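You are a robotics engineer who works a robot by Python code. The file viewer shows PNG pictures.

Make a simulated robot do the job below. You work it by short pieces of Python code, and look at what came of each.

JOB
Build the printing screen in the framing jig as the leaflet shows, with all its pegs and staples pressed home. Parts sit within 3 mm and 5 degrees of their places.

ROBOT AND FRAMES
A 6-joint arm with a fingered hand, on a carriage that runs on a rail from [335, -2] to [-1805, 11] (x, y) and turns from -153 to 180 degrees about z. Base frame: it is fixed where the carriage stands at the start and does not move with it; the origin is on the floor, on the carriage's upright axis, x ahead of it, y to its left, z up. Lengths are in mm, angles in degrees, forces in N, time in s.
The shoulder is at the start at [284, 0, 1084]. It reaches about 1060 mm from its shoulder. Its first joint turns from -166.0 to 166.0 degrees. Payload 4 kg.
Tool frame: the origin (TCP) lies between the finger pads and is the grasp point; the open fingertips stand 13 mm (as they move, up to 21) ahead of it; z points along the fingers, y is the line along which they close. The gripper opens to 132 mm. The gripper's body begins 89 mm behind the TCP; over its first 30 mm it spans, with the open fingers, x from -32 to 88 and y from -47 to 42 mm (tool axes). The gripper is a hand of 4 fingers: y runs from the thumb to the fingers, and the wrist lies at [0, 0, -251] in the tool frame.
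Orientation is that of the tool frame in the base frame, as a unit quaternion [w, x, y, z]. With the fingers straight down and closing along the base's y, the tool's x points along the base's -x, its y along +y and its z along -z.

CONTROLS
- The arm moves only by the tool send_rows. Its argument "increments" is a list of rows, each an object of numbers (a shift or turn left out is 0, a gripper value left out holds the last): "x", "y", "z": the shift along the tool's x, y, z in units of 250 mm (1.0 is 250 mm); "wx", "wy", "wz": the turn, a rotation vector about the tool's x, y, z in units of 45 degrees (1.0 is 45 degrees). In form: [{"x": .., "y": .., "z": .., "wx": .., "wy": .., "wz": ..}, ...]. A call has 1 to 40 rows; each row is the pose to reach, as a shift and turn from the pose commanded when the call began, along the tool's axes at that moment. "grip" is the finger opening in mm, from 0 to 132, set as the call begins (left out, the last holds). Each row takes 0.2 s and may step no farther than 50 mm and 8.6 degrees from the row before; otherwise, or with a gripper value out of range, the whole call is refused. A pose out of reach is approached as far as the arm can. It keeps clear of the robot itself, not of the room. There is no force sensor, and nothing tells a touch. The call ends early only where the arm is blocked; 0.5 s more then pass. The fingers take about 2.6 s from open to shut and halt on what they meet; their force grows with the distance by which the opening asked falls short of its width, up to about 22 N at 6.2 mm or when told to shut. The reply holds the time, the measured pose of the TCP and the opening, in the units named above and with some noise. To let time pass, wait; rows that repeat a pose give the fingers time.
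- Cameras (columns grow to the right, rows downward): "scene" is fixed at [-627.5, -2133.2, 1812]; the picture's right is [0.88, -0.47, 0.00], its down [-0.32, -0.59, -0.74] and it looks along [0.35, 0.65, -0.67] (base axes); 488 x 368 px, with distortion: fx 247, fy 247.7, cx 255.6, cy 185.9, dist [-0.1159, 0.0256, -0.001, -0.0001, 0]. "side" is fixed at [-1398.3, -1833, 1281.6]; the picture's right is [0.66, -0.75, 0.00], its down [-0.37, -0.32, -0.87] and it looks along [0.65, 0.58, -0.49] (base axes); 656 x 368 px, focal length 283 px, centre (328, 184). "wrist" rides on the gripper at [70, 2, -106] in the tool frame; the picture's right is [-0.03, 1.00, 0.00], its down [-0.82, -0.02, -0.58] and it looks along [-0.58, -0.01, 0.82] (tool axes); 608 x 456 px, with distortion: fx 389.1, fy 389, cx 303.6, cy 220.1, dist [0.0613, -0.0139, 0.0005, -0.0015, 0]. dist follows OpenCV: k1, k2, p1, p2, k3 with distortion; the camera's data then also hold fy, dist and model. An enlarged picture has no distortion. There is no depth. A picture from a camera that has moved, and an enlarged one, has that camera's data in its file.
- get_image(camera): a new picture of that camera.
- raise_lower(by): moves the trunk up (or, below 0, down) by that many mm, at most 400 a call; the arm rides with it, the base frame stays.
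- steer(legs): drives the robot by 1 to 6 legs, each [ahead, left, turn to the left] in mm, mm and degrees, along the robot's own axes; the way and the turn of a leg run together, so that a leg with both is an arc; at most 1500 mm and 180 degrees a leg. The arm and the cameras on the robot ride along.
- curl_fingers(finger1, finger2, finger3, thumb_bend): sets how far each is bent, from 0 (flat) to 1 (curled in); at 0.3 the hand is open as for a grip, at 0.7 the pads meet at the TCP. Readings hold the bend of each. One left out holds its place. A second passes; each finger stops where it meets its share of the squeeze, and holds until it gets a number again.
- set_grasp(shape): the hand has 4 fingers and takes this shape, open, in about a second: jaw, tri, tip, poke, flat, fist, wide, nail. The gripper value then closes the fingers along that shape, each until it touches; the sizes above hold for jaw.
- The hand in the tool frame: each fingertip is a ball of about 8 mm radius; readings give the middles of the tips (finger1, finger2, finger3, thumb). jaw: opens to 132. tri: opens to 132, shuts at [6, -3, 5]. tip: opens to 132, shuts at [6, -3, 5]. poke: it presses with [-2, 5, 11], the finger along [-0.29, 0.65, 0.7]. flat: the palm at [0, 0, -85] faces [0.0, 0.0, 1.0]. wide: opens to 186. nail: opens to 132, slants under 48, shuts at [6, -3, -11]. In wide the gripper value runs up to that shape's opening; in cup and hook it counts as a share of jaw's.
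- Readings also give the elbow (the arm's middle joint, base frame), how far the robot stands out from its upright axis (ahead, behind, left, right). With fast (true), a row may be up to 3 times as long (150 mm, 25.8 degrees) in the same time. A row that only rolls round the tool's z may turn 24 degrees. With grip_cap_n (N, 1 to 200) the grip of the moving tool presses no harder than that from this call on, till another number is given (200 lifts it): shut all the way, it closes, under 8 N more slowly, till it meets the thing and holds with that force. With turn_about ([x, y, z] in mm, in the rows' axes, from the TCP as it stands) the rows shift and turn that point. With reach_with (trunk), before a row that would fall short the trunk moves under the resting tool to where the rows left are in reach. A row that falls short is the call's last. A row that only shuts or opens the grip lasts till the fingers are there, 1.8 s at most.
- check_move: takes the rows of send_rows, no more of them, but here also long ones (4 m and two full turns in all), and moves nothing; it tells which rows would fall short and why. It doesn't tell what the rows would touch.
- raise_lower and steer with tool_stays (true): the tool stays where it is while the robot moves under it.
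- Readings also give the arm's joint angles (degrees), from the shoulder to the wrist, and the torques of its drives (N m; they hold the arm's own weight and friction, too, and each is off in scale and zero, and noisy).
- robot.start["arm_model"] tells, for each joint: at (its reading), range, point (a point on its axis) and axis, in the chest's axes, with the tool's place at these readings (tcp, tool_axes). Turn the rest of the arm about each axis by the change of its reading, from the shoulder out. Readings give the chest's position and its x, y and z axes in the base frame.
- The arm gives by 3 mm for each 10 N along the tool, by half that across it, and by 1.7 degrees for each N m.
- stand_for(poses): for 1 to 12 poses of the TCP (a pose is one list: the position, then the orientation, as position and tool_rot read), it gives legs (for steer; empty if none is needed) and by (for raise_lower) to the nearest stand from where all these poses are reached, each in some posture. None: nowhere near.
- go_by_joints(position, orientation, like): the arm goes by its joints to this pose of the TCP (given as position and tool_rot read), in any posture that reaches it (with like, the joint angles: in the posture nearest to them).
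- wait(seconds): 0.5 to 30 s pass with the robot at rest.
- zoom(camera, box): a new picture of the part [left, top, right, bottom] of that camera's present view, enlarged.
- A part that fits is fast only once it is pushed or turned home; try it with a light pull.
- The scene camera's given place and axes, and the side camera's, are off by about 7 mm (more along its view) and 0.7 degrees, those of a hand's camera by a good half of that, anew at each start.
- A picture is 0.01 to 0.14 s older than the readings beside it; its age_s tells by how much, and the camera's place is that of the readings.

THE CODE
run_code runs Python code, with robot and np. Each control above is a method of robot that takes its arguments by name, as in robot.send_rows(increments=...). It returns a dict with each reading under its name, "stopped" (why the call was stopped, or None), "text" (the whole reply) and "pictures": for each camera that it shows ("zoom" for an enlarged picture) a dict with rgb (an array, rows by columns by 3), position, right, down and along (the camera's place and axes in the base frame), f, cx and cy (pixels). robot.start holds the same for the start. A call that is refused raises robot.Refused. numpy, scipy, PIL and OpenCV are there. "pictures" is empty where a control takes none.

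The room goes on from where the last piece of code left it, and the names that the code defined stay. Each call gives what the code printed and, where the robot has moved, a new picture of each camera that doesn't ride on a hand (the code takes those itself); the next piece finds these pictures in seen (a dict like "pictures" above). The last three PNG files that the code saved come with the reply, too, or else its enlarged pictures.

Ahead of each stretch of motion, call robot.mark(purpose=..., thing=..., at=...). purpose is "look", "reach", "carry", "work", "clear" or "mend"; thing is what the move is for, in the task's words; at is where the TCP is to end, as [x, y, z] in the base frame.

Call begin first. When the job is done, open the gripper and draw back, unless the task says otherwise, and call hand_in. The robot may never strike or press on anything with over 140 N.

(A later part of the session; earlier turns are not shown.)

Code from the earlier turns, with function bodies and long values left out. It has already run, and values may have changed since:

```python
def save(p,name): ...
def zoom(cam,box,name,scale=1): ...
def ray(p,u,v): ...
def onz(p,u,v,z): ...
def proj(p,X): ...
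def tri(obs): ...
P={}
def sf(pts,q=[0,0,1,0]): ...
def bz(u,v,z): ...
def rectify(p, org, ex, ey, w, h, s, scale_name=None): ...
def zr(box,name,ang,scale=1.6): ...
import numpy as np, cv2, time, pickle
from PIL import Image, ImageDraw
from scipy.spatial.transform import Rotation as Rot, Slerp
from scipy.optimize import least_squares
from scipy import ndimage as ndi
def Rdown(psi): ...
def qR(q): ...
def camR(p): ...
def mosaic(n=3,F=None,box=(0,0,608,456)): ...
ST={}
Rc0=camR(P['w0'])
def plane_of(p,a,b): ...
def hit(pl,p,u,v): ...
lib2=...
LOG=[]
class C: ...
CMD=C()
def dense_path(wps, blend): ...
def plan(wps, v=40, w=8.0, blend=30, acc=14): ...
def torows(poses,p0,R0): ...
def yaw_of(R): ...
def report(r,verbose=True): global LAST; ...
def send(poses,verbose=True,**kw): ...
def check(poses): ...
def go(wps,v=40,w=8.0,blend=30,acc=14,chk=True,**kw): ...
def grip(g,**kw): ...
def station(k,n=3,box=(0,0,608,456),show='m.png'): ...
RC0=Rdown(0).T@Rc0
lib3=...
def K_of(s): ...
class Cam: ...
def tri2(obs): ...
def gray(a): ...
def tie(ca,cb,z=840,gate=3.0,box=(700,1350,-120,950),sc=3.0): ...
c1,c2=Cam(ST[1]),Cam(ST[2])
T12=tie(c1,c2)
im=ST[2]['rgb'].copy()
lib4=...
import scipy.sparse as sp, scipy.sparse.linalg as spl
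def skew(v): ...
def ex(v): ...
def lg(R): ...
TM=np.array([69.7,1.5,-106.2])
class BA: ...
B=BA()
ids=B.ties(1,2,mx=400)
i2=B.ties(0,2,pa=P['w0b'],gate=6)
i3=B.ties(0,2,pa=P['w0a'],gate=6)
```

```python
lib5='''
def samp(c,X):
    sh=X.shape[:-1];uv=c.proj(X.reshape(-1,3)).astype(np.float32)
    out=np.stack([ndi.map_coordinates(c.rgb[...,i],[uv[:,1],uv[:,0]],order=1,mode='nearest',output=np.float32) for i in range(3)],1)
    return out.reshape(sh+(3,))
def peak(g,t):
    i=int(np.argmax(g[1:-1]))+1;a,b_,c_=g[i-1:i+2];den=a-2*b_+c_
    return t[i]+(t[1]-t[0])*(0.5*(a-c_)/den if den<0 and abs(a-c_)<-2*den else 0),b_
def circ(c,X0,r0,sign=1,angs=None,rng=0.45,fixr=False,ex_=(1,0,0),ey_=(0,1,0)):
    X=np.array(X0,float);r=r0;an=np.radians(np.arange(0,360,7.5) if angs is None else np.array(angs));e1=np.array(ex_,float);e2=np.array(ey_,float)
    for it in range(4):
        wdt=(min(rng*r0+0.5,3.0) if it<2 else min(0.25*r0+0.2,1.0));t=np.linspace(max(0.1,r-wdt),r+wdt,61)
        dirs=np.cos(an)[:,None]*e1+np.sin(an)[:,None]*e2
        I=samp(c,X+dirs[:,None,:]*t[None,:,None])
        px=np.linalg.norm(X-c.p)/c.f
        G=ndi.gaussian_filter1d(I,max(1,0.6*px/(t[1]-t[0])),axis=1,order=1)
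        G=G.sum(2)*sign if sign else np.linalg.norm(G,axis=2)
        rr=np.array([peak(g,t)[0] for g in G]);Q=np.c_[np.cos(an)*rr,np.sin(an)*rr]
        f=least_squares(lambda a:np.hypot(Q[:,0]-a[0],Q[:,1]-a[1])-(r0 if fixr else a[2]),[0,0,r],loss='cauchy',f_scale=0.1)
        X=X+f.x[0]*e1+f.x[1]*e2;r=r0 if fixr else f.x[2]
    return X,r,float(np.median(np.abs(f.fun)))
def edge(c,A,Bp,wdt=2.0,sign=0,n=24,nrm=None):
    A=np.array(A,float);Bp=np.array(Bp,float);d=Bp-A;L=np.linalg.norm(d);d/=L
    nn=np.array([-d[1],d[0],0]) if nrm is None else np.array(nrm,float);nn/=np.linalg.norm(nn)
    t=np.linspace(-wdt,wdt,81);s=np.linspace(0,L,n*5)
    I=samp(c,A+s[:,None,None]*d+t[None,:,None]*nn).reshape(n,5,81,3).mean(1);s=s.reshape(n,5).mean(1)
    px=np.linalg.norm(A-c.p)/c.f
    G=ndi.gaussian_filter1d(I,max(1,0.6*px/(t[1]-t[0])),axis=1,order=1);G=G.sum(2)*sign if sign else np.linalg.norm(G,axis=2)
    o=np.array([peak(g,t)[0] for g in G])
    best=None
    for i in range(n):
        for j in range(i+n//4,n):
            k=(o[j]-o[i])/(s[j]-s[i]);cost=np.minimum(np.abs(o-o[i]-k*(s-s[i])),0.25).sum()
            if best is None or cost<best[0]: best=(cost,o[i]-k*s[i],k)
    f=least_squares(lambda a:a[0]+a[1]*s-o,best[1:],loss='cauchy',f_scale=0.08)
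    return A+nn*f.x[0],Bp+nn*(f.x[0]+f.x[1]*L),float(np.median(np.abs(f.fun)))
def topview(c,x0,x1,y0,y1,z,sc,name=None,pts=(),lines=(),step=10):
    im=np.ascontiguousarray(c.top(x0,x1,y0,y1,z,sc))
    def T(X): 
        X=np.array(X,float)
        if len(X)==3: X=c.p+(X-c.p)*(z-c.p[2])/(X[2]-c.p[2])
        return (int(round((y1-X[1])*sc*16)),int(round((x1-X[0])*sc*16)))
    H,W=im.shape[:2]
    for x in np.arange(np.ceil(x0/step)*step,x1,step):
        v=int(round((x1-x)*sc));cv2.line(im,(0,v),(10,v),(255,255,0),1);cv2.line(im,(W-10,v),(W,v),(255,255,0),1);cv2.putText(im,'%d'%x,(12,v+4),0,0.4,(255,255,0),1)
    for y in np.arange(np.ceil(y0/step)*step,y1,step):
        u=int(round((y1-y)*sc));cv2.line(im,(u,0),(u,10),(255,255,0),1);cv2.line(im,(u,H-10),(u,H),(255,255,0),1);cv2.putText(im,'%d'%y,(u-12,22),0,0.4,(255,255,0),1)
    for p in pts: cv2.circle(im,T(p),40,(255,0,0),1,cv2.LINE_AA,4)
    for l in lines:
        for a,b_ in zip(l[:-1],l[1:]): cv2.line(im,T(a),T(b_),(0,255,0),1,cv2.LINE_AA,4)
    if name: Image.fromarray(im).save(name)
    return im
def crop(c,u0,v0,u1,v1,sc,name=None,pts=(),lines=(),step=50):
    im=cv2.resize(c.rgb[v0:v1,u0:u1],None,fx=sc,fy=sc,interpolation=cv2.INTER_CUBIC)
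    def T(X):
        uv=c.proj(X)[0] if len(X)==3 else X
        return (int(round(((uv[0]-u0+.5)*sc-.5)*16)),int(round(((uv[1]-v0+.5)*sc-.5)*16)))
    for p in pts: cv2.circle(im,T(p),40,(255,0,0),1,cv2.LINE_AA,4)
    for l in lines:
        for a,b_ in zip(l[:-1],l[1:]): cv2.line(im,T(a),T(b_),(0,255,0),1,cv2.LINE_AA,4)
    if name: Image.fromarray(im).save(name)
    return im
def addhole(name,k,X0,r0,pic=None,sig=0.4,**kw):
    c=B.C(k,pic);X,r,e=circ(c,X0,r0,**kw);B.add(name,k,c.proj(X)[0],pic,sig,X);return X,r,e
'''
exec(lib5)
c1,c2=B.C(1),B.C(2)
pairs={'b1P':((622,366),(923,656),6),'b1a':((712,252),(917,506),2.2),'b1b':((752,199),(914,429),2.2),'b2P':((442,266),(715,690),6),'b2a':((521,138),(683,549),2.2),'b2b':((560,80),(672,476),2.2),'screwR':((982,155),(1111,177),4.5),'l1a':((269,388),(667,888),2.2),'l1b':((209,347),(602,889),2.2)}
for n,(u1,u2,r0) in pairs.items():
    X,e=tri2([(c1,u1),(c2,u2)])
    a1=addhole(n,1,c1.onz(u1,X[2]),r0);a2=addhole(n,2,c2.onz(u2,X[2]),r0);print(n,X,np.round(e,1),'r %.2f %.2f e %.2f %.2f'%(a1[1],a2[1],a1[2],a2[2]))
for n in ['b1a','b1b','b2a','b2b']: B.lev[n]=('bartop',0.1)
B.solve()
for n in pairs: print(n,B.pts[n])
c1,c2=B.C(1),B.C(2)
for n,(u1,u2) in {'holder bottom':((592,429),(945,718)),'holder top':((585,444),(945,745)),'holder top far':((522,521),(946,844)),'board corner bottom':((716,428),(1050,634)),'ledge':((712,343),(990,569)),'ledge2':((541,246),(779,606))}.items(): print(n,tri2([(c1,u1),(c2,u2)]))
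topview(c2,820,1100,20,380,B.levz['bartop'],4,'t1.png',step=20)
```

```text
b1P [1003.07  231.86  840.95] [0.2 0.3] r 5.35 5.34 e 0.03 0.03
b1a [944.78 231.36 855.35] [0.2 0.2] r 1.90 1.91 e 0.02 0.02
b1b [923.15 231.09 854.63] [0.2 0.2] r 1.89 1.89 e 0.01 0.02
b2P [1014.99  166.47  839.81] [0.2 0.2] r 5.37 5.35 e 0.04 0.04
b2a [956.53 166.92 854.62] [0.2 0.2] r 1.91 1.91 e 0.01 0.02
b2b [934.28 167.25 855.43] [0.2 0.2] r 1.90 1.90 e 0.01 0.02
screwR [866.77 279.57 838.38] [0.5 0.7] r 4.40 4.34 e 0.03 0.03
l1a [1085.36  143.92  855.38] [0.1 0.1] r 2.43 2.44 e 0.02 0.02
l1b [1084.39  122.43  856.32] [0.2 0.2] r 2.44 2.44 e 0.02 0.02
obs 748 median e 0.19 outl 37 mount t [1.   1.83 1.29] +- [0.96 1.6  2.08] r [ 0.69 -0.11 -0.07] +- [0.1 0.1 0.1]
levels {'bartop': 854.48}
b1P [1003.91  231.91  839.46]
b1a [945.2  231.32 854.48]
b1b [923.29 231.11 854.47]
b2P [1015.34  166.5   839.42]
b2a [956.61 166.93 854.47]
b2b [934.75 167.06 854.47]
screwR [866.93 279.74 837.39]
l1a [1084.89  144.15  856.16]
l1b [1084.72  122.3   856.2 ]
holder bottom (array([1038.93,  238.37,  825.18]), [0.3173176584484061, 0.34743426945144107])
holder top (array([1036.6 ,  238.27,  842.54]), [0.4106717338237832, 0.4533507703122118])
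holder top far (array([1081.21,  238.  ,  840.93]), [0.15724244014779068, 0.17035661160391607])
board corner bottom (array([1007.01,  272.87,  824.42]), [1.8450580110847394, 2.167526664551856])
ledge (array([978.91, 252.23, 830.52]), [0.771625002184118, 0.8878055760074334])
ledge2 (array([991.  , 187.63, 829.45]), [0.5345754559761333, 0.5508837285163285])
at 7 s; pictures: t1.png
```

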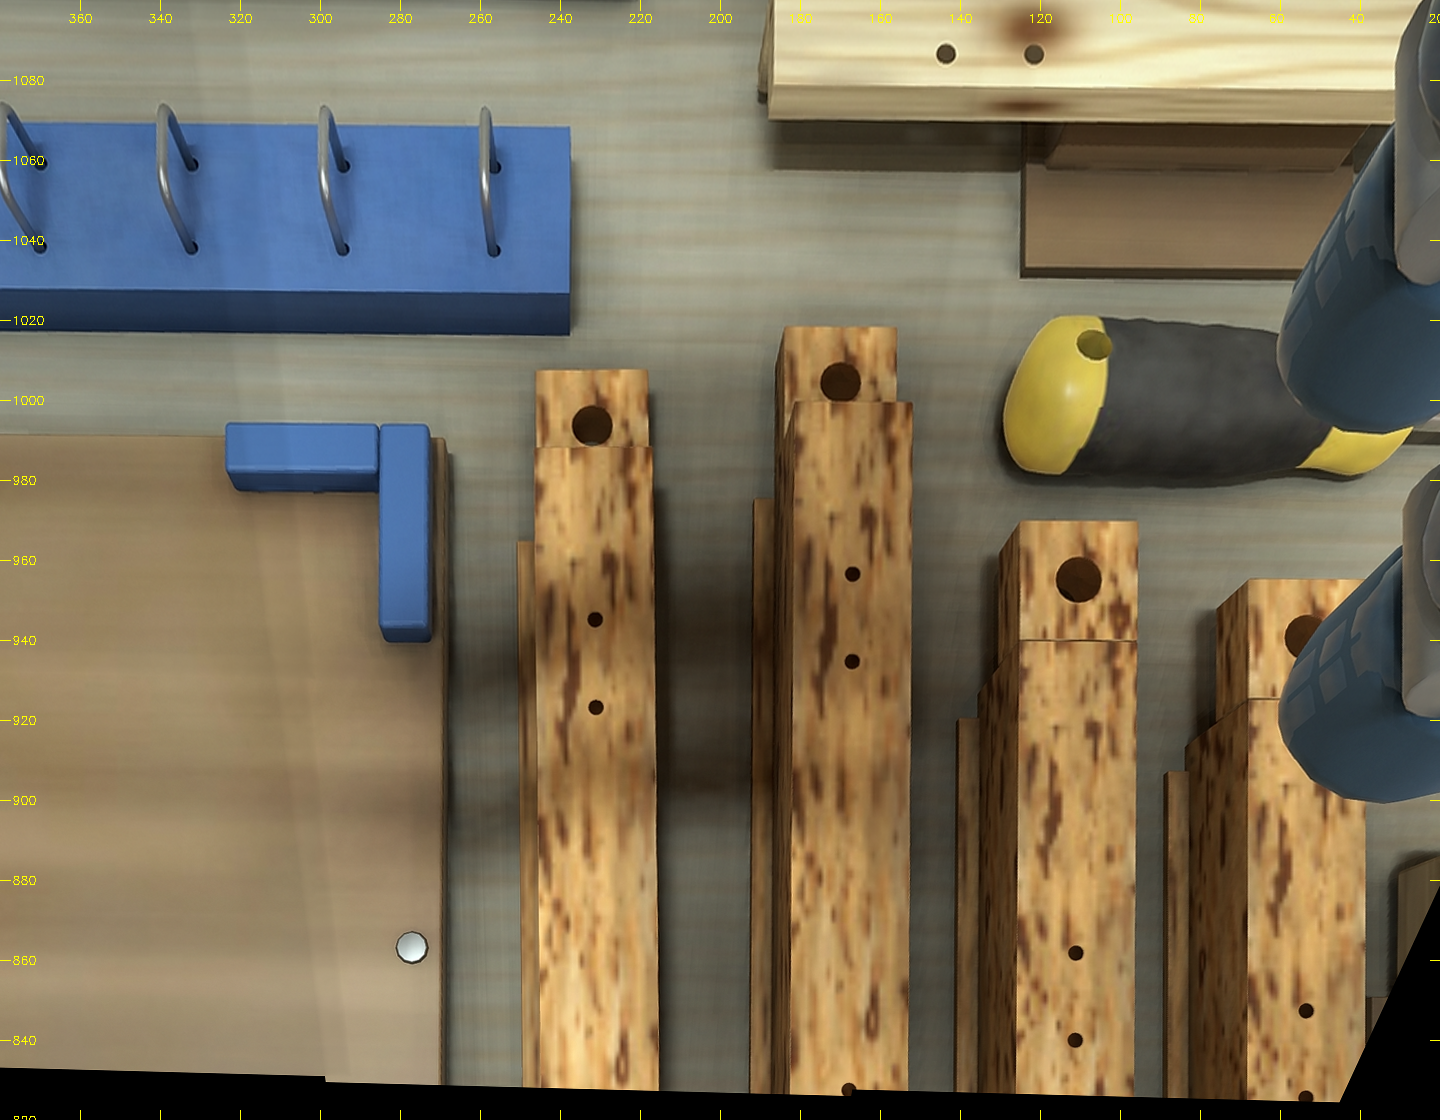

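```python
c=B.C(2);zt=B.levz['bartop']
eL=edge(c,[840,245.5,zt],[985,246.5,zt]);eR=edge(c,[840,215.5,zt],[985,217,zt]);print(eL,eR)
robot.mark(purpose='reach',thing='first long frame bar',at=[868,232,848])
r=go([([868,232,885],Rdown(0.55))],v=22,grip=52)
s=station(3);B.add_station(3,s)
```

```text
(array([840.  , 245.07, 854.48]), array([985.  , 246.61, 854.48]), 0.039672218600316805) (array([840.  , 215.39, 854.48]), array([985.  , 216.89, 854.48]), 0.042106817812119314)
t 9.0 cmd [868. 232. 885.] yaw 0.55 | dp [-0.2  0.  -0.3] dr [-0.    0.23 -0.09] | w 46.5 stopped None chest [510.4, 194.8, 1083.6] 
   tips [[18.3, 27.8, 4.3], [-18.4, 27.0, 3.8], [-18.3, -26.7, 3.9], [17.8, -32.0, 3.9]] 
   q [37.0, 20.0, 0.0, 138.1, -0.1, 22.1, -84.2] tau [-1.2, -14.86, -0.07, -4.09, -0.11, 0.05, 0.12]
cam in cmd tool [  69.89    0.97 -105.7 ] [0.07 0.12 0.1 ]
at 9 s; pictures: scene, side, m.png
```

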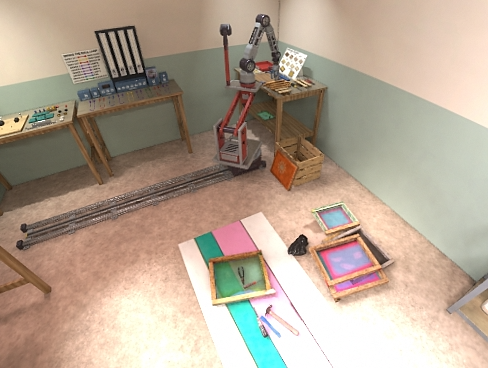

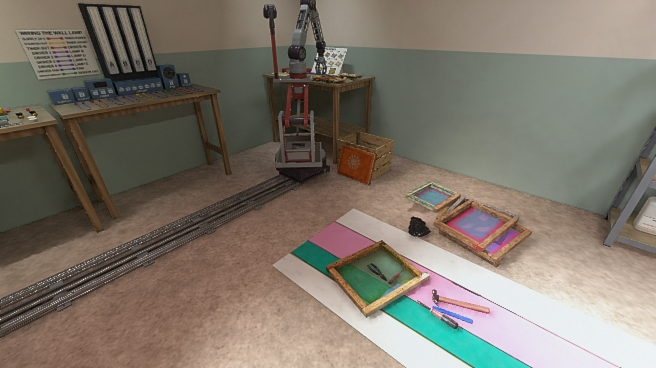

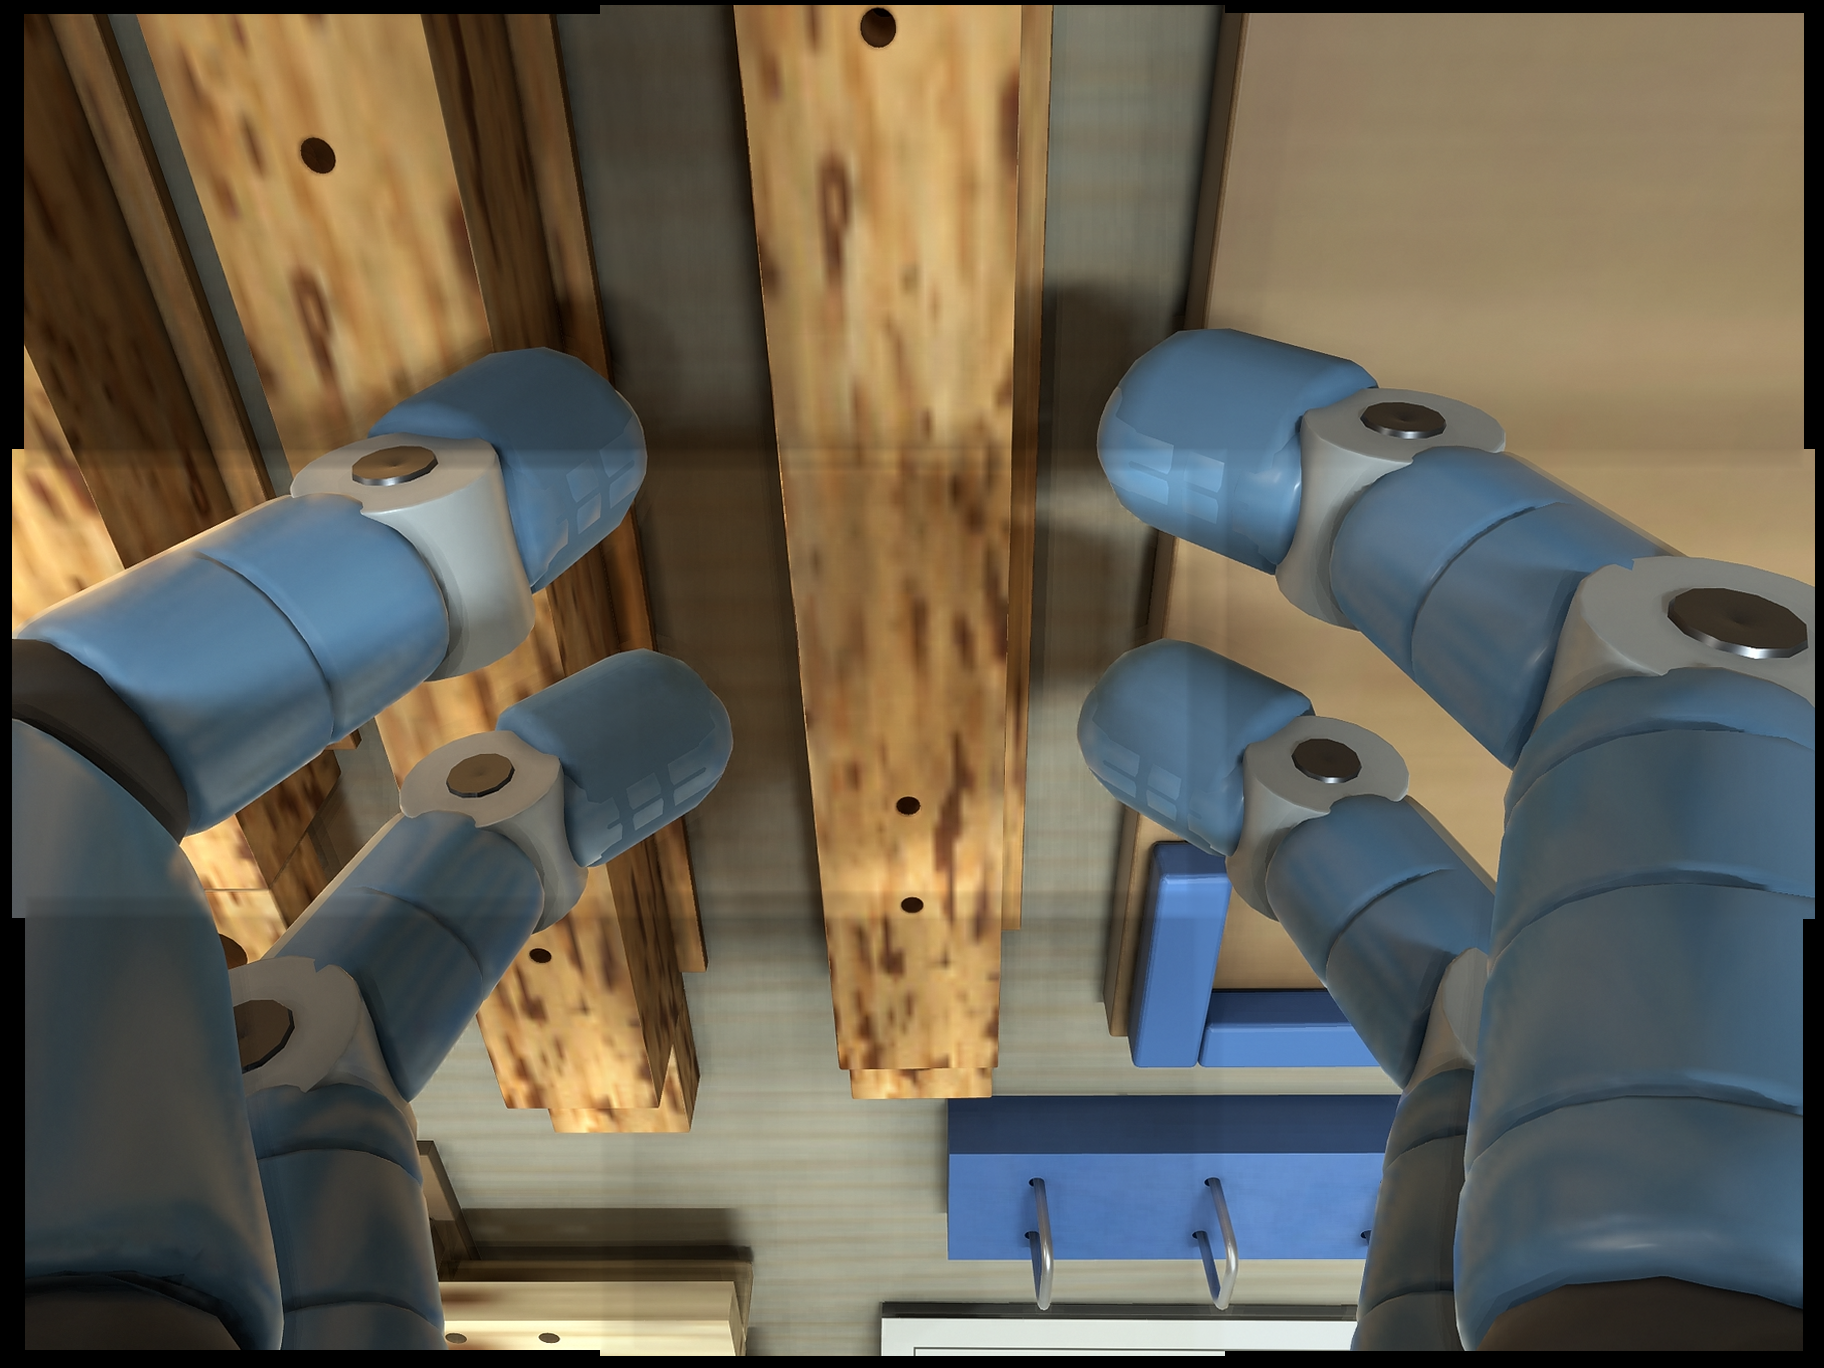

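```python
def handfree(X): return X[2]<872 or X[0]>1120
ids=B.ties(2,3,z=850,sc=4,box=(780,1200,100,400),filt=handfree);print(len(ids))
ids2=B.ties(1,3,z=850,sc=3,box=(780,1200,100,400),filt=handfree);print(len(ids2))
for n in ['b1a','b1b','b2a']:
    print(n,addhole(n,3,B.pts[n],1.9))
B.solve();B.show()
for n in ids+ids2:
    X=B.pts[n]
    if abs(X[2]-B.levz['bartop'])<1.5 and X[0]<1000 and 150<X[1]<250: B.lev[n]=('bartop',0.1)
B.solve();B.show()
c=B.C(3);zt=B.levz['bartop']
Xn=circ(c,c.onz((878,27),zt),1.9);print(Xn,B.pts['b1a'],B.pts['b1b'],B.pts['b1P'])
print(B.tool(3))
p,R=B.tool(3)
for n,uv,x in [('dip f1',(1403,418),28),('pip f1',(1738,620),28),('dip th',(394,464),28),('dip f2',(1326,760),-9),('dip f3',(480,775),-9),('pip f3',(255,1030),-8)]:
    X=c.onplane(uv,p+R[:,0]*x,R[:,0]);print(n,R.T@(X-p))
tips=np.array(LAST['fingertips'])
crop(c,300,250,1500,950,1,'t1.png',pts=[p+R@t for t in tips],lines=[[p+R@t+8*(np.cos(a)*c.R[:,0]+np.sin(a)*c.R[:,1]) for a in np.linspace(0,6.283,30)] for t in tips]);
```

```text
82
43
b1a (array([945.71, 229.98, 854.48]), np.float64(1.7614226408885008), 0.11358294421523374)
b1b (array([922.5 , 231.21, 854.47]), np.float64(2.435087554326814), 0.16554982829527187)
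b2a (array([954.36, 166.3 , 854.47]), np.float64(1.8557011921952087), 0.018307662385035672)
obs 1001 median e 0.17 outl 56 mount t [1.74 1.94 1.34] +- [0.89 1.58 2.07] r [ 0.77 -0.15 -0.09] +- [0.09 0.09 0.09]
levels {'bartop': 853.24}
bad [(('b1a', 3), 28.6), (('b1b', 3), 23.5)]
0 -rep [0.19 0.56 0.13] [ 0.   -0.01  0.01] -read [-0.3  -0.91 -0.16] 
1 -rep [-0.44  0.1  -0.44] [-0.01  0.01  0.06] -read [ 0.45 -0.01  0.87]  tool-cmd [-0.36 -0.4  -0.13] [0.02 0.01 0.03]
2 -rep [-0.81 -0.4  -0.14] [ 0.01  0.03 -0.07] -read [ 0.26 -0.24 -0.02]  tool-cmd [ 1.16 -1.64 -1.62] [ 0.03  0.07 -0.08]
3 -rep [0.57 0.58 0.14] [ 0.   -0.01  0.  ] -read [ 0.38 -0.2  -0.19]  tool-cmd [ 0.18 -0.2  -0.49] [-0.07  0.11 -0.1 ]
obs 1001 median e 0.20 outl 56 mount t [1.55 2.01 1.38] +- [0.84 1.57 2.07] r [ 0.83 -0.14 -0.06] +- [0.07 0.08 0.09]
levels {'bartop': 853.21}
bad [(('b1a', 3), 27.8), (('b1b', 3), 23.0)]
0 -rep [0.2  0.57 0.16] [ 0.01 -0.01  0.01] -read [-0.28 -0.91 -0.13] 
1 -rep [-0.44  0.1  -0.47] [-0.    0.01  0.06] -read [0.46 0.01 0.85]  tool-cmd [-0.36 -0.38 -0.15] [0.04 0.01 0.03]
2 -rep [-0.82 -0.38 -0.13] [-0.01  0.02 -0.07] -read [ 0.26 -0.25 -0.  ]  tool-cmd [ 1.16 -1.65 -1.6 ] [ 0.01  0.06 -0.08]
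3 -rep [0.58 0.56 0.14] [0.01 0.02 0.  ] -read [ 0.35 -0.21 -0.22]  tool-cmd [ 0.15 -0.21 -0.52] [-0.06  0.13 -0.1 ]
(array([815.18, 230.07, 853.21]), np.float64(1.8561911165232408), 0.011437301703026037) [944.66 231.36 853.22] [922.7  231.15 853.21] [1003.55  231.91  837.94]
(array([868.15, 231.79, 884.48]), array([[-1.  , -0.01, -0.  ],
       [-0.01,  1.  , -0.  ],
       [ 0.  , -0.  , -1.  ]]))
dip f1 [ 28.    42.52 -14.92]
pip f1 [ 28.    51.87 -46.45]
dip th [ 28.   -40.12 -19.55]
dip f2 [ -9.    42.78 -14.39]
dip f3 [ -9.   -43.45 -14.38]
pip f3 [ -8.   -51.2  -46.64]
at 9 s; pictures: t1.png
```

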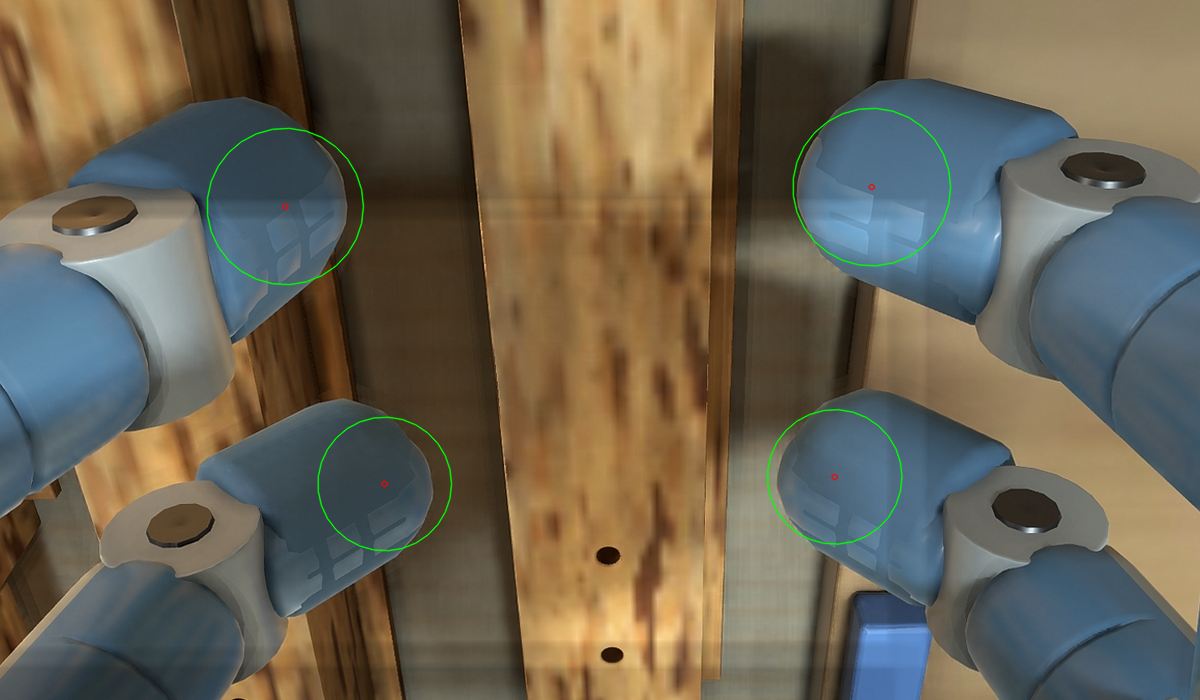

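```python
for n in ['b1a','b1b','b2a']:
    addhole(n,3,B.pts[n],1.9)
addhole('b1c',3,Xn[0],1.9);B.lev['b1c']=('bartop',0.1)
B.solve()
r=go([([868.7,231.0,845.7],Rdown(0.65))],v=14)
r=grip(0)
s=station(4);B.add_station(4,s)
```

```text
obs 1002 median e 0.20 outl 54 mount t [1.45 2.   1.37] +- [0.84 1.58 2.07] r [ 0.85 -0.13 -0.04] +- [0.07 0.08 0.08]
levels {'bartop': 853.08}
t 10.3 cmd [868.7 231.  845.7] yaw 0.65 | dp [ 1.4 -2.6  1.1] dr [-0.11 -0.   -0.19] | w 50.9 stopped None chest [510.4, 194.8, 1083.6] 
   tips [[18.2, 34.3, 5.3], [-17.5, 33.8, 5.0], [-18.3, -31.8, 5.0], [18.0, -34.4, 4.6]] 
   q [37.4, 25.7, 0.0, 138.5, -0.5, 15.8, -84.3] tau [-0.78, -15.32, 0.14, -2.8, -0.12, 0.28, 0.16]
t 11.8 cmd [868.7 231.  845.7] yaw 0.65 | dp [ 1.7 -1.1  0.3] dr [-0.    0.23 -0.08] | w 24.5 stopped None chest [510.5, 194.8, 1083.5] 
   tips [[18.5, 20.7, 5.4], [-17.8, 20.6, 5.2], [-17.9, -18.4, 3.4], [17.8, -19.1, 5.6]] 
   q [37.5, 25.9, 0.0, 138.4, -0.1, 15.8, -84.7] tau [-0.9, -16.33, -0.06, -3.84, 0.01, 0.02, 0.08]
cam in cmd tool [  67.22   -1.04 -106.2 ] [-0.04  0.14  0.05]
at 12 s; pictures: scene, side, m.png
```

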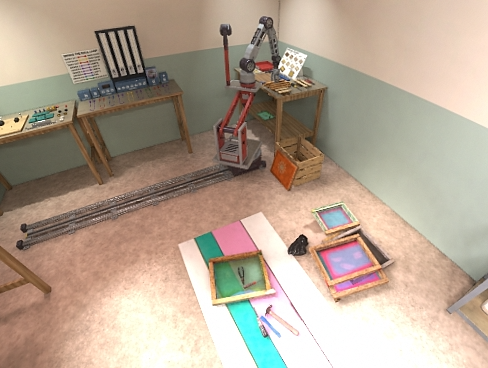

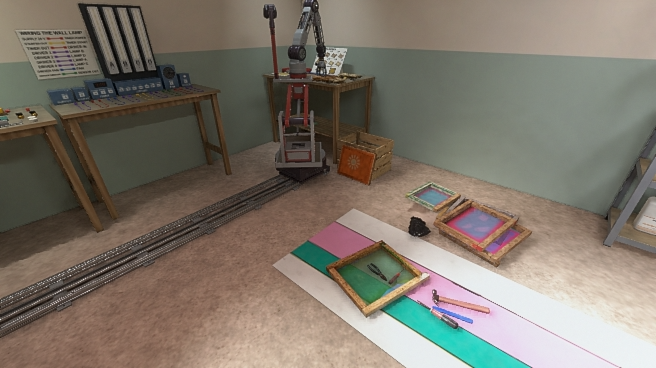

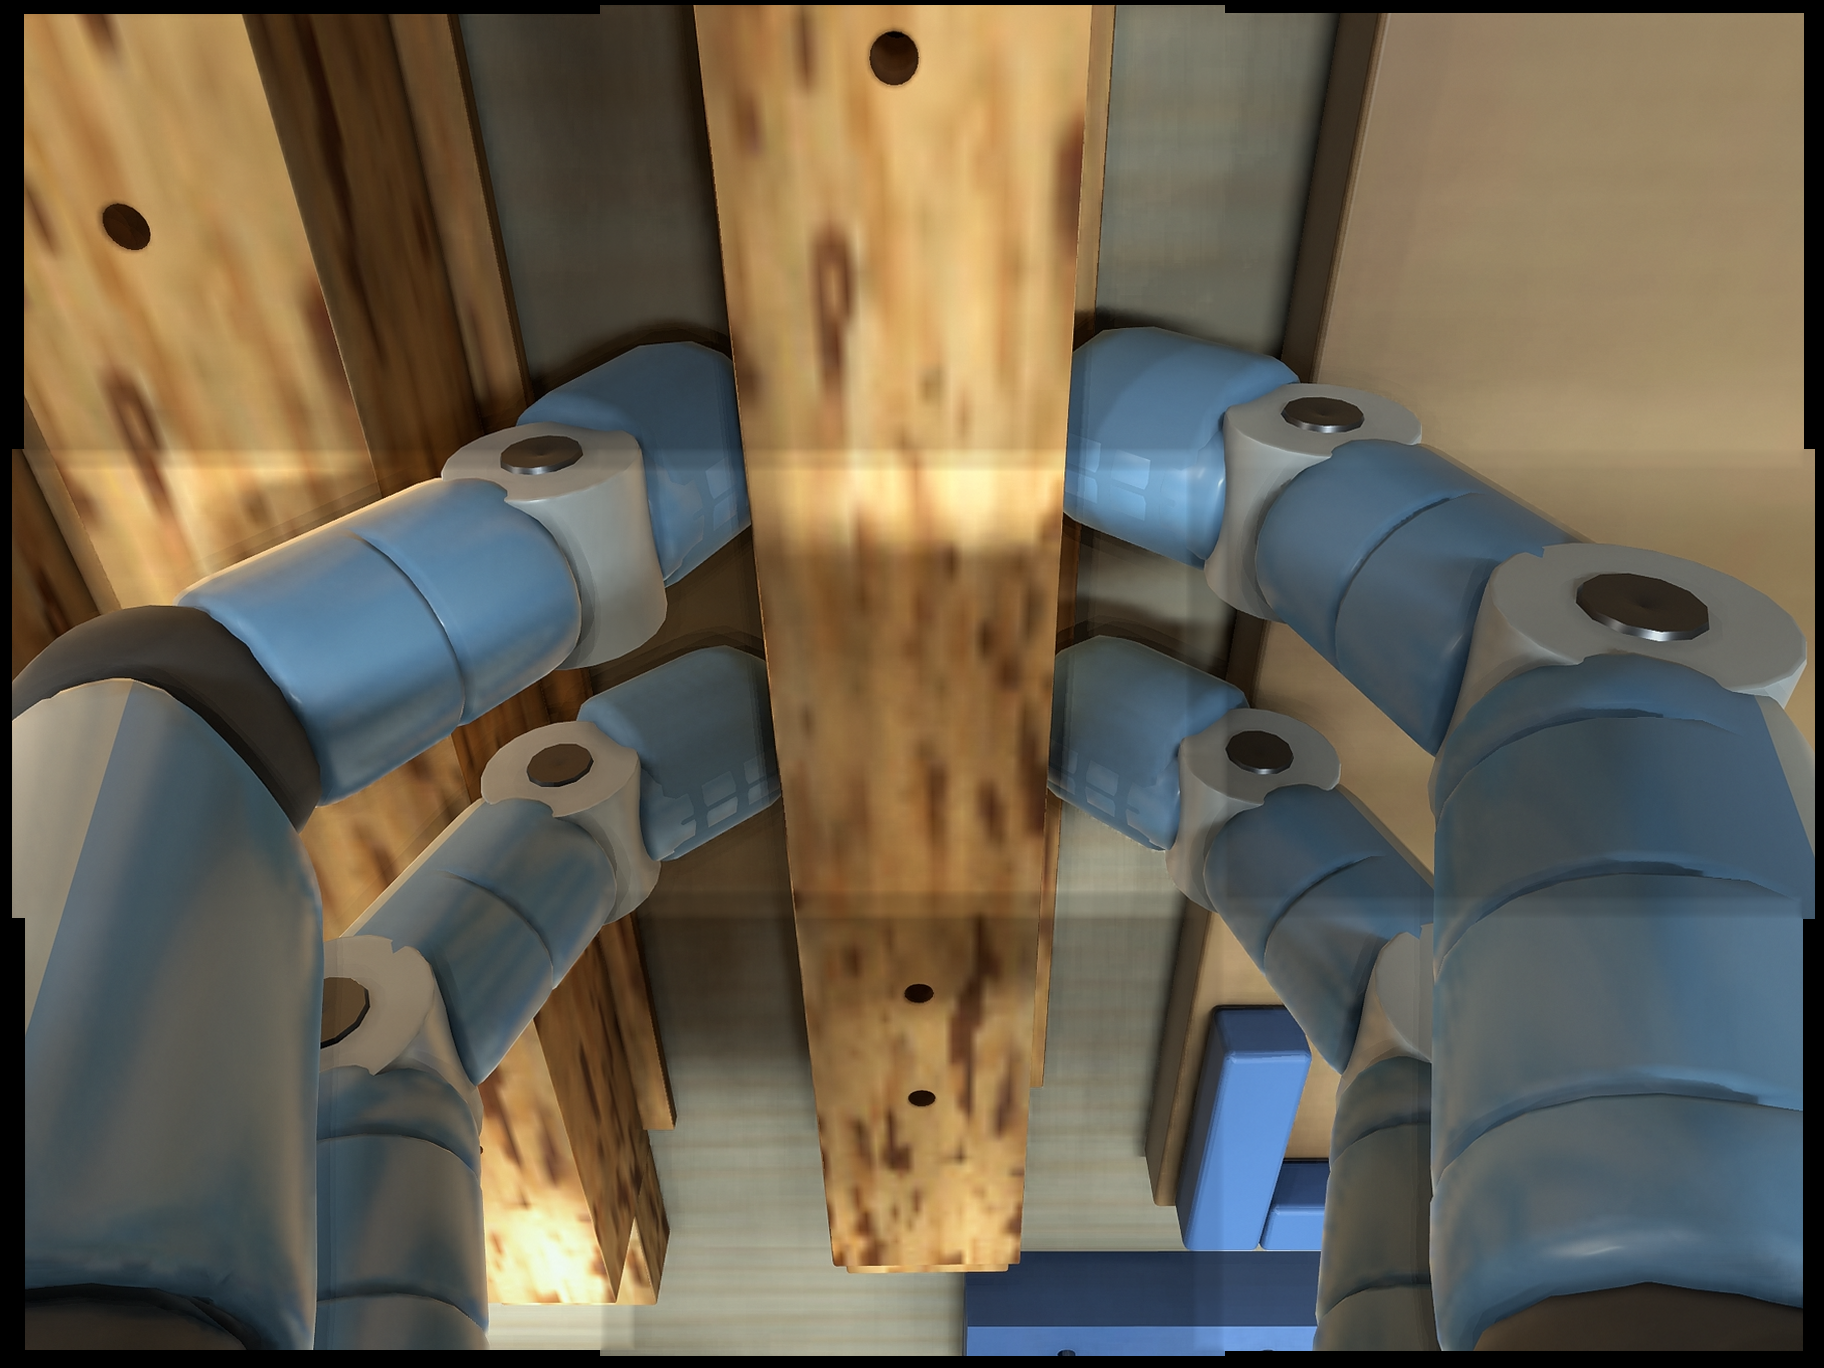

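```python
lib6='''
def Tm(p,R):
    T=np.eye(4);T[:3,:3]=R;T[:3,3]=p;return T
def Tz(p,yaw): return Tm(p,Rot.from_euler('z',yaw,degrees=True).as_matrix())
def ap(T,X): return np.array(X,float)@T[:3,:3].T+T[:3,3]
def desc(T):
    e=Rot.from_matrix(T[:3,:3]).as_euler('xyz',degrees=True);return 'p %s rpy %s'%(T[:3,3].round(2),e.round(2))
def mc(c,r,sign=1,n=24,w=1.0,a0=0,a1=360):
    a=np.radians(np.linspace(a0,a1,n,endpoint=(a1-a0<360)));d=np.c_[np.cos(a),np.sin(a),0*a]
    return dict(X=np.array(c,float)+r*d,t=np.c_[-np.sin(a),np.cos(a),0*a],out=d,sign=sign,w=w,mx=0.8*r,step=r*6.28/n*0.3)
def ml(A,Bp,n=None,w=1.0,sign=0,out=None):
    A=np.array(A,float);Bp=np.array(Bp,float);L=np.linalg.norm(Bp-A);n=n or max(4,int(L/3));t=(Bp-A)/L
    return dict(X=A+np.outer((np.arange(n)+.5)/n,Bp-A),t=np.tile(t,(n,1)),out=None if out is None else np.tile(np.array(out,float),(n,1)),sign=sign,w=w,mx=99,step=min(1.0,L/n*0.3))
def measure(c,prim,T,wdt):
    X=ap(T,prim['X']);t=prim['t']@T[:3,:3].T
    u=c.proj(X);tt=c.proj(X+t*0.1)-u;ln=np.linalg.norm(tt,axis=1,keepdims=True);st=tt/0.1*prim['step'];tt=tt/ln;nn=np.c_[-tt[:,1],tt[:,0]]
    px=c.f/((X-c.p)@c.R[:,2]);W=np.maximum(wdt*px,2.0)
    if prim['out'] is not None:
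        oo=c.proj(X+0.1*prim['out']@T[:3,:3].T)-u;k=(oo*nn).sum(1);nn=nn*np.sign(k)[:,None];W=np.maximum(np.minimum(W,prim['mx']*np.abs(k)/0.1),2.0)
    s=np.linspace(-1,1,81);G=0
    for j in (-1,0,1):
        U=u[:,None,:]+j*st[:,None,:]+nn[:,None,:]*(W[:,None]*s)[...,None]
        G=G+np.stack([ndi.map_coordinates(c.rgb[...,i],[U[...,1],U[...,0]],order=1,mode='nearest',output=np.float32) for i in range(3)],2)/3
    H,Wd=c.rgb.shape[:2];ok=(u[:,0]>3)&(u[:,0]<Wd-3)&(u[:,1]>3)&(u[:,1]<H-3)&(((X-c.p)@c.R[:,2])>10)&(G.sum(2).min(1)>0)
    off=np.zeros(len(u));sg=np.zeros(len(u))
    for i in np.where(ok)[0]:
        ds=W[i]/40;g=ndi.gaussian_filter1d(G[i],max(1,0.8/ds),axis=0,order=1,mode='nearest')/ds
        g=g.sum(1)*prim['sign']/1.73 if prim['sign'] else np.linalg.norm(g,axis=1)
        off[i],sg[i]=peak(g*(1-0.3*s*s),s*W[i])
    ok&=sg>3
    return dict(X=prim['X'][ok],u=(u+nn*off[:,None])[ok],n=nn[ok],w=prim['w']*np.ones(ok.sum()))
def fit(views,T0,sig=(5,5,5,3,3,3),wd=(3,2,1,0.6,0.4),Tp=None,verbose=True,spx=0.6):
    # views: list of (Cam, primitives). pose perturbed in world axes about the model origin
    T=T0.copy();Tp=T0 if Tp is None else Tp;sg=np.r_[sig[:3],np.radians(sig[3:])]
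    def mk(x): return Tm(Tp[:3,3]+x[:3],ex(x[3:])@Tp[:3,:3])
    x=np.r_[T[:3,3]-Tp[:3,3],lg(T[:3,:3]@Tp[:3,:3].T)]
    for wdt in wd:
        Ms=[(c,measure(c,p,mk(x),wdt)) for c,pr in views for p in pr]
        Mv=[(c,{k:np.concatenate([m[k] for cc,m in Ms if cc is c]) for k in 'Xunw'}) for c,_ in views]
        def rs(x):
            T=mk(x);return np.concatenate([((c.proj(ap(T,m['X']))-m['u'])*m['n']).sum(1)/spx for c,m in Mv if len(m['X'])])
        w0=np.concatenate([m['w'] for c,m in Mv if len(m['X'])])
        for cs in ((12,6,3,2) if wdt>=1.5 else (4,2,1.5,1.5)):
            r=rs(x);w=w0/np.sqrt(1+(r/cs)**2)**(1 if cs>2 else 1.5)
            f=least_squares(lambda y:np.r_[rs(y)*w*0.5,y/sg],x,x_scale=np.r_[1,1,1,.01,.01,.01],max_nfev=6);x=f.x
    T=mk(x);r=rs(x)*spx;cov=np.linalg.inv(f.jac.T@f.jac);sd=np.sqrt(np.diag(cov))
    if verbose:
        print(desc(T),'| n',len(r),'med px %.2f'%np.median(np.abs(r)),'inl %.2f'%np.mean(np.abs(r)<1.5),'sd',np.r_[sd[:3],np.degrees(sd[3:])].round(2))
        if verbose>1: print('   per prim',[ (len(m['X']),round(float(np.median(((c.proj(ap(T,m['X']))-m['u'])*m['n']).sum(1))),1)) if len(m['X']) else None for c,m in Ms])
    return T
def drawm(c,items,name='o.png',box=None,sc=1):
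    H,W=c.rgb.shape[:2];u0,v0,u1,v1=box or (0,0,W,H)
    im=cv2.resize(c.rgb[v0:v1,u0:u1],None,fx=sc,fy=sc,interpolation=cv2.INTER_CUBIC)
    for (T,prims),col in zip(items,[(0,255,0),(255,0,0),(0,255,255),(255,0,255)]*3):
        for p in prims:
            X=ap(T,p['X']);X=X[(X-c.p)@c.R[:,2]>10]
            if len(X)==0: continue
            for u in c.proj(X):
                if np.abs(u).max()<1e4: cv2.circle(im,(int(((u[0]-u0+.5)*sc-.5)*16),int(((u[1]-v0+.5)*sc-.5)*16)),20,col,-1,cv2.LINE_AA,4)
    if name: Image.fromarray(im).save(name)
    return im
# long bar: origin top centre, x along, +y to the ledge
def m_long(e=1):
    return [mc((s,0,0),1.9) for s in (-76,-54,54,76)]+[ml((-119,y,0),(119,y,0)) for y in (-15,15)]+[ml((120*e,-14,0),(120*e,14,0),w=.7),ml((150*e,-14,-15),(150*e,14,-15),w=.7)]
'''
exec(lib6)
ids=B.ties(3,4,z=840,sc=5,box=(780,1100,100,400),filt=lambda X:X[2]<858 and not(210<X[1]<255 and X[0]<1025));print(len(ids))
B.solve();B.show([3,4])
zt=B.levz['bartop']
T0=Tz([868.9,230.6,zt],0.6)
for k in (2,3,4):
    T=fit([(B.C(k),m_long())],T0,verbose=2)
Tb=T
drawm(B.C(4),[(Tb,m_long())]);
```

```text
25
obs 1052 median e 0.20 outl 68 mount t [1.43 2.03 1.39] +- [0.82 1.57 2.06] r [ 0.85 -0.13 -0.04] +- [0.07 0.08 0.08]
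levels {'bartop': 853.08}
3 -rep [0.57 0.57 0.14] [0.02 0.02 0.01] -read [ 0.32 -0.17 -0.22]  tool-cmd [ 0.12 -0.17 -0.52] [-0.05  0.14 -0.1 ]
4 -rep [-0.21  0.48  0.19] [ 0.    0.01 -0.02] -read [ 0.33 -0.94 -0.29]  tool-cmd [ 2.03 -2.04  0.01] [ 0.04  0.14 -0.07]
p [869.56 230.54 851.11] rpy [0.11 0.   0.57] | n 173 med px 0.18 inl 1.00 sd [0.26 0.04 0.64 1.51 0.18 0.04]
   per prim [None, None, (24, -0.1), (24, -0.1), (54, -0.0), (53, -0.0), (9, 0.3), (9, 0.1)]
p [869.26 230.53 852.16] rpy [ 0.67 -0.08  0.57] | n 204 med px 0.21 inl 1.00 sd [0.05 0.02 0.13 0.64 0.07 0.02]
   per prim [None, (22, 0.3), (24, 0.1), (24, 0.1), (58, 0.1), (58, -0.2), (9, 1.0), (9, 0.3)]
p [870.1  229.63 851.77] rpy [ 0.27 -0.07  0.33] | n 208 med px 0.23 inl 0.96 sd [0.03 0.02 0.07 0.49 0.05 0.01]
   per prim [None, (24, 0.3), (24, 0.2), (24, 0.1), (59, 0.1), (59, -0.1), (9, 1.5), (9, 0.3)]
at 12 s; pictures: o.png
```

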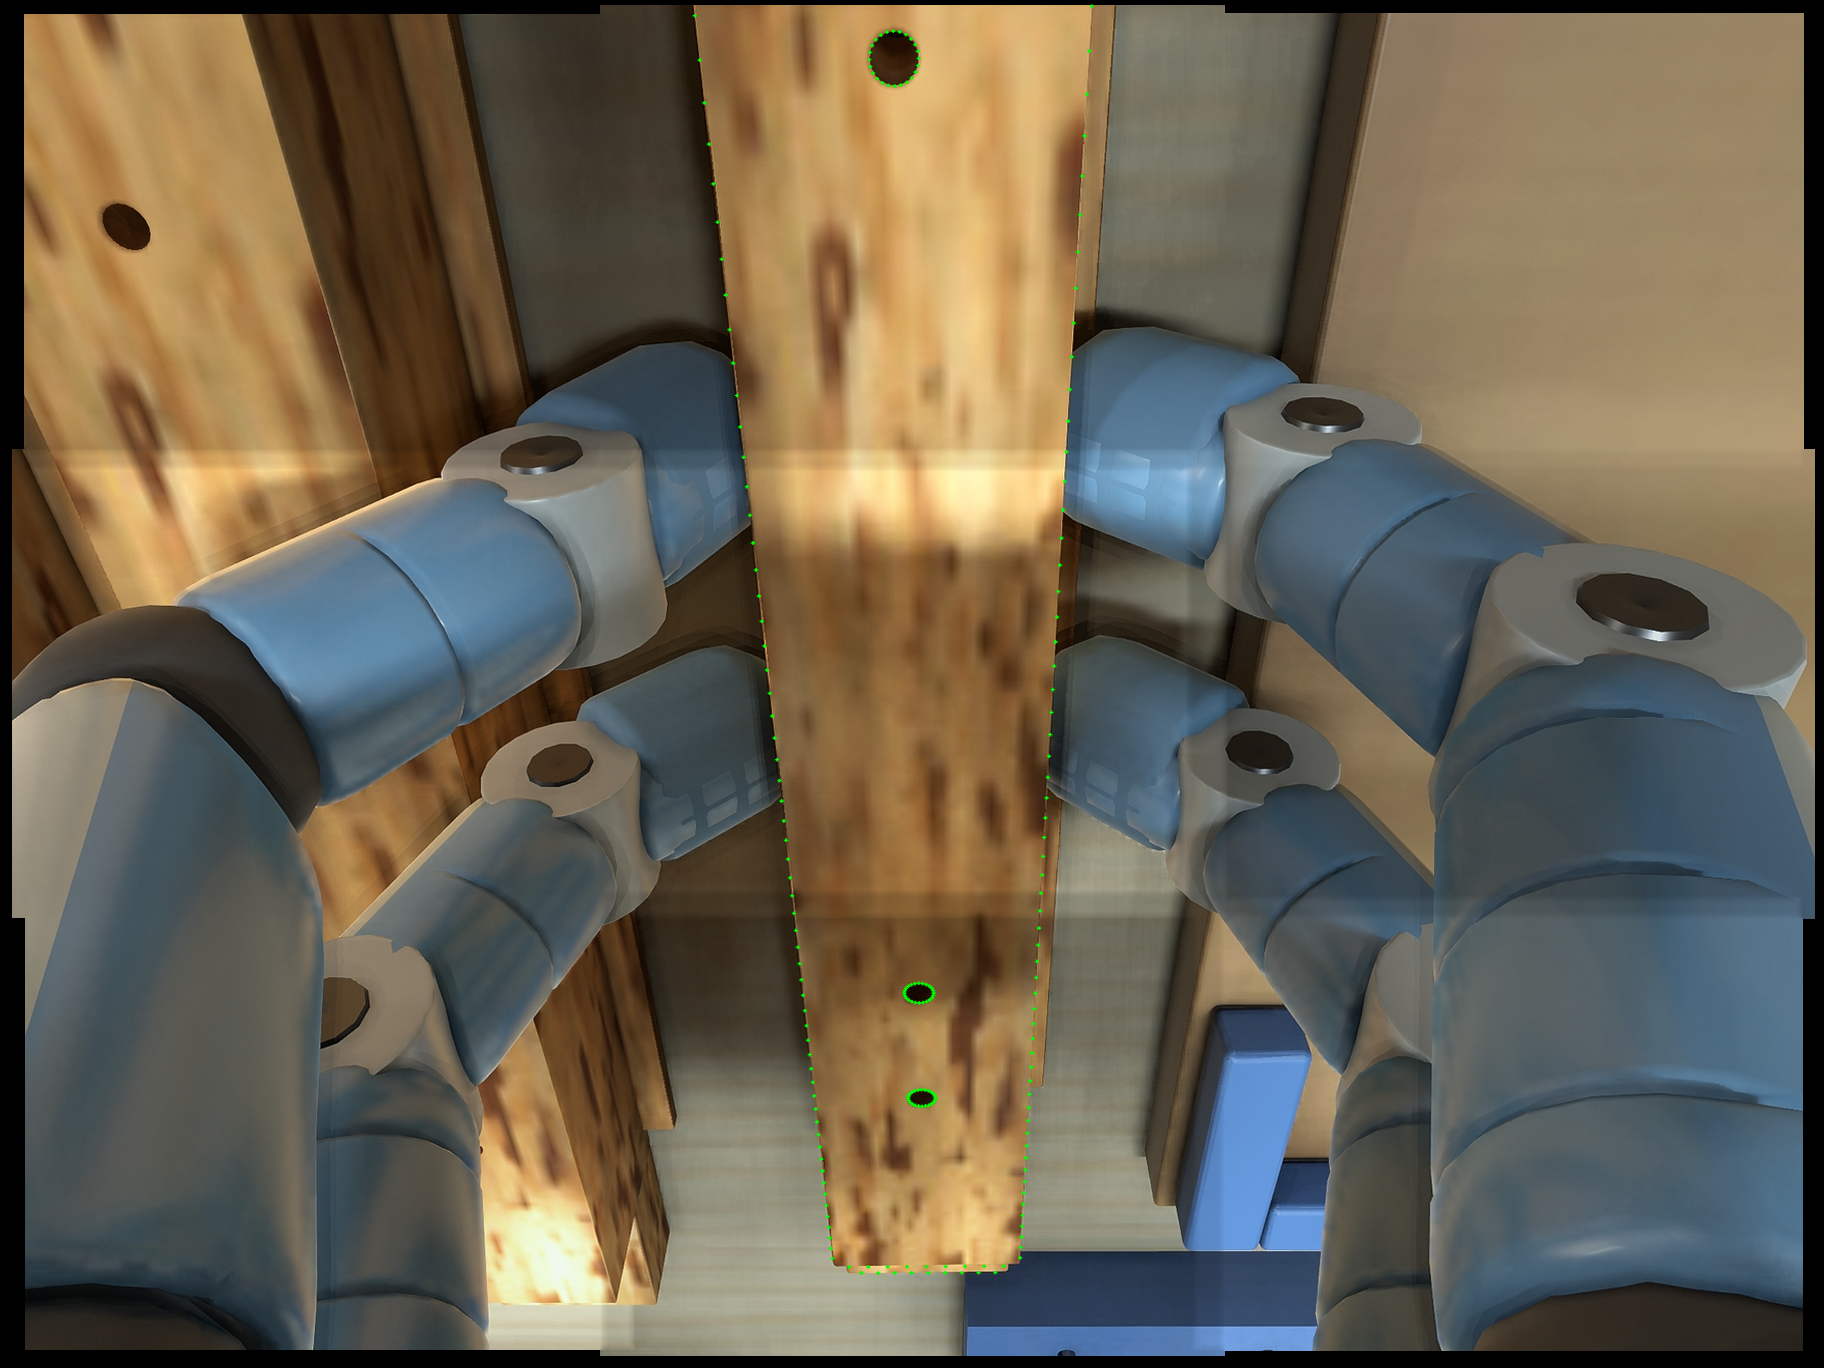

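```python
lib4=lib4.replace("            J=sp.csr_matrix((np.r_[vals","""            for a_,b_,dd,sz in s.ext:
                if a_ in ni and b_ in ni:
                    v=X[ni[a_]]-X[ni[b_]];L=np.linalg.norm(v);put([(L-dd)/sz],list(n0+3*ni[a_]+np.arange(3))+list(n0+3*ni[b_]+np.arange(3)),[np.r_[v,-v]/L/sz])
            J=sp.csr_matrix((np.r_[vals""")
old=B.__dict__;exec(lib4);B=BA();B.__dict__.update(old)
B.ext+=[('b1c','b1b',108,0.03),('b1c','b1a',130,0.03),('b1a','b1b',22,0.03),('b2a','b2b',22,0.03),('l1a','l1b',22,0.03)]
B.solve();B.show()
zt=B.levz['bartop'];ZT=zt-30
c1,c2,c3=B.C(1),B.C(2),B.C(3)
print(B.pts['screwR'],ZT)
a=topview(c2,930,1015,262,340,ZT+22,9);b=topview(c1,930,1015,262,340,ZT+22,9);d=topview(c1,930,1015,535,613,ZT+22,9)
Image.fromarray(np.hstack([d,b,a])).save('t1.png')
```

```text
obs 1052 median e 0.20 outl 68 mount t [1.45 1.97 1.35] +- [0.82 1.57 2.06] r [ 0.85 -0.14 -0.04] +- [0.07 0.08 0.08]
levels {'bartop': 852.0}
0 -rep [0.2  0.57 0.18] [ 0.01 -0.02  0.01] -read [-0.27 -0.9  -0.1 ] 
1 -rep [-0.44  0.09 -0.1 ] [ 0.01 -0.01  0.07] -read [0.48 0.02 1.24]  tool-cmd [-0.34 -0.36  0.24] [ 0.05 -0.01  0.03]
2 -rep [-0.76 -0.35 -0.09] [-0.02  0.02 -0.06] -read [ 0.33 -0.22  0.04]  tool-cmd [ 1.23 -1.62 -1.56] [ 0.01  0.06 -0.07]
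3 -rep [ 0.57  0.55 -0.31] [0.03 0.03 0.01] -read [ 0.31 -0.18 -0.69]  tool-cmd [ 0.11 -0.18 -0.99] [-0.04  0.15 -0.1 ]
4 -rep [-0.26  0.5   0.18] [ 0.    0.01 -0.01] -read [ 0.28 -0.92 -0.29]  tool-cmd [ 1.98 -2.02  0.01] [ 0.04  0.14 -0.07]
[866.36 280.1  834.52] 821.9957711550558
at 12 s; pictures: none, as the robot has not moved
```

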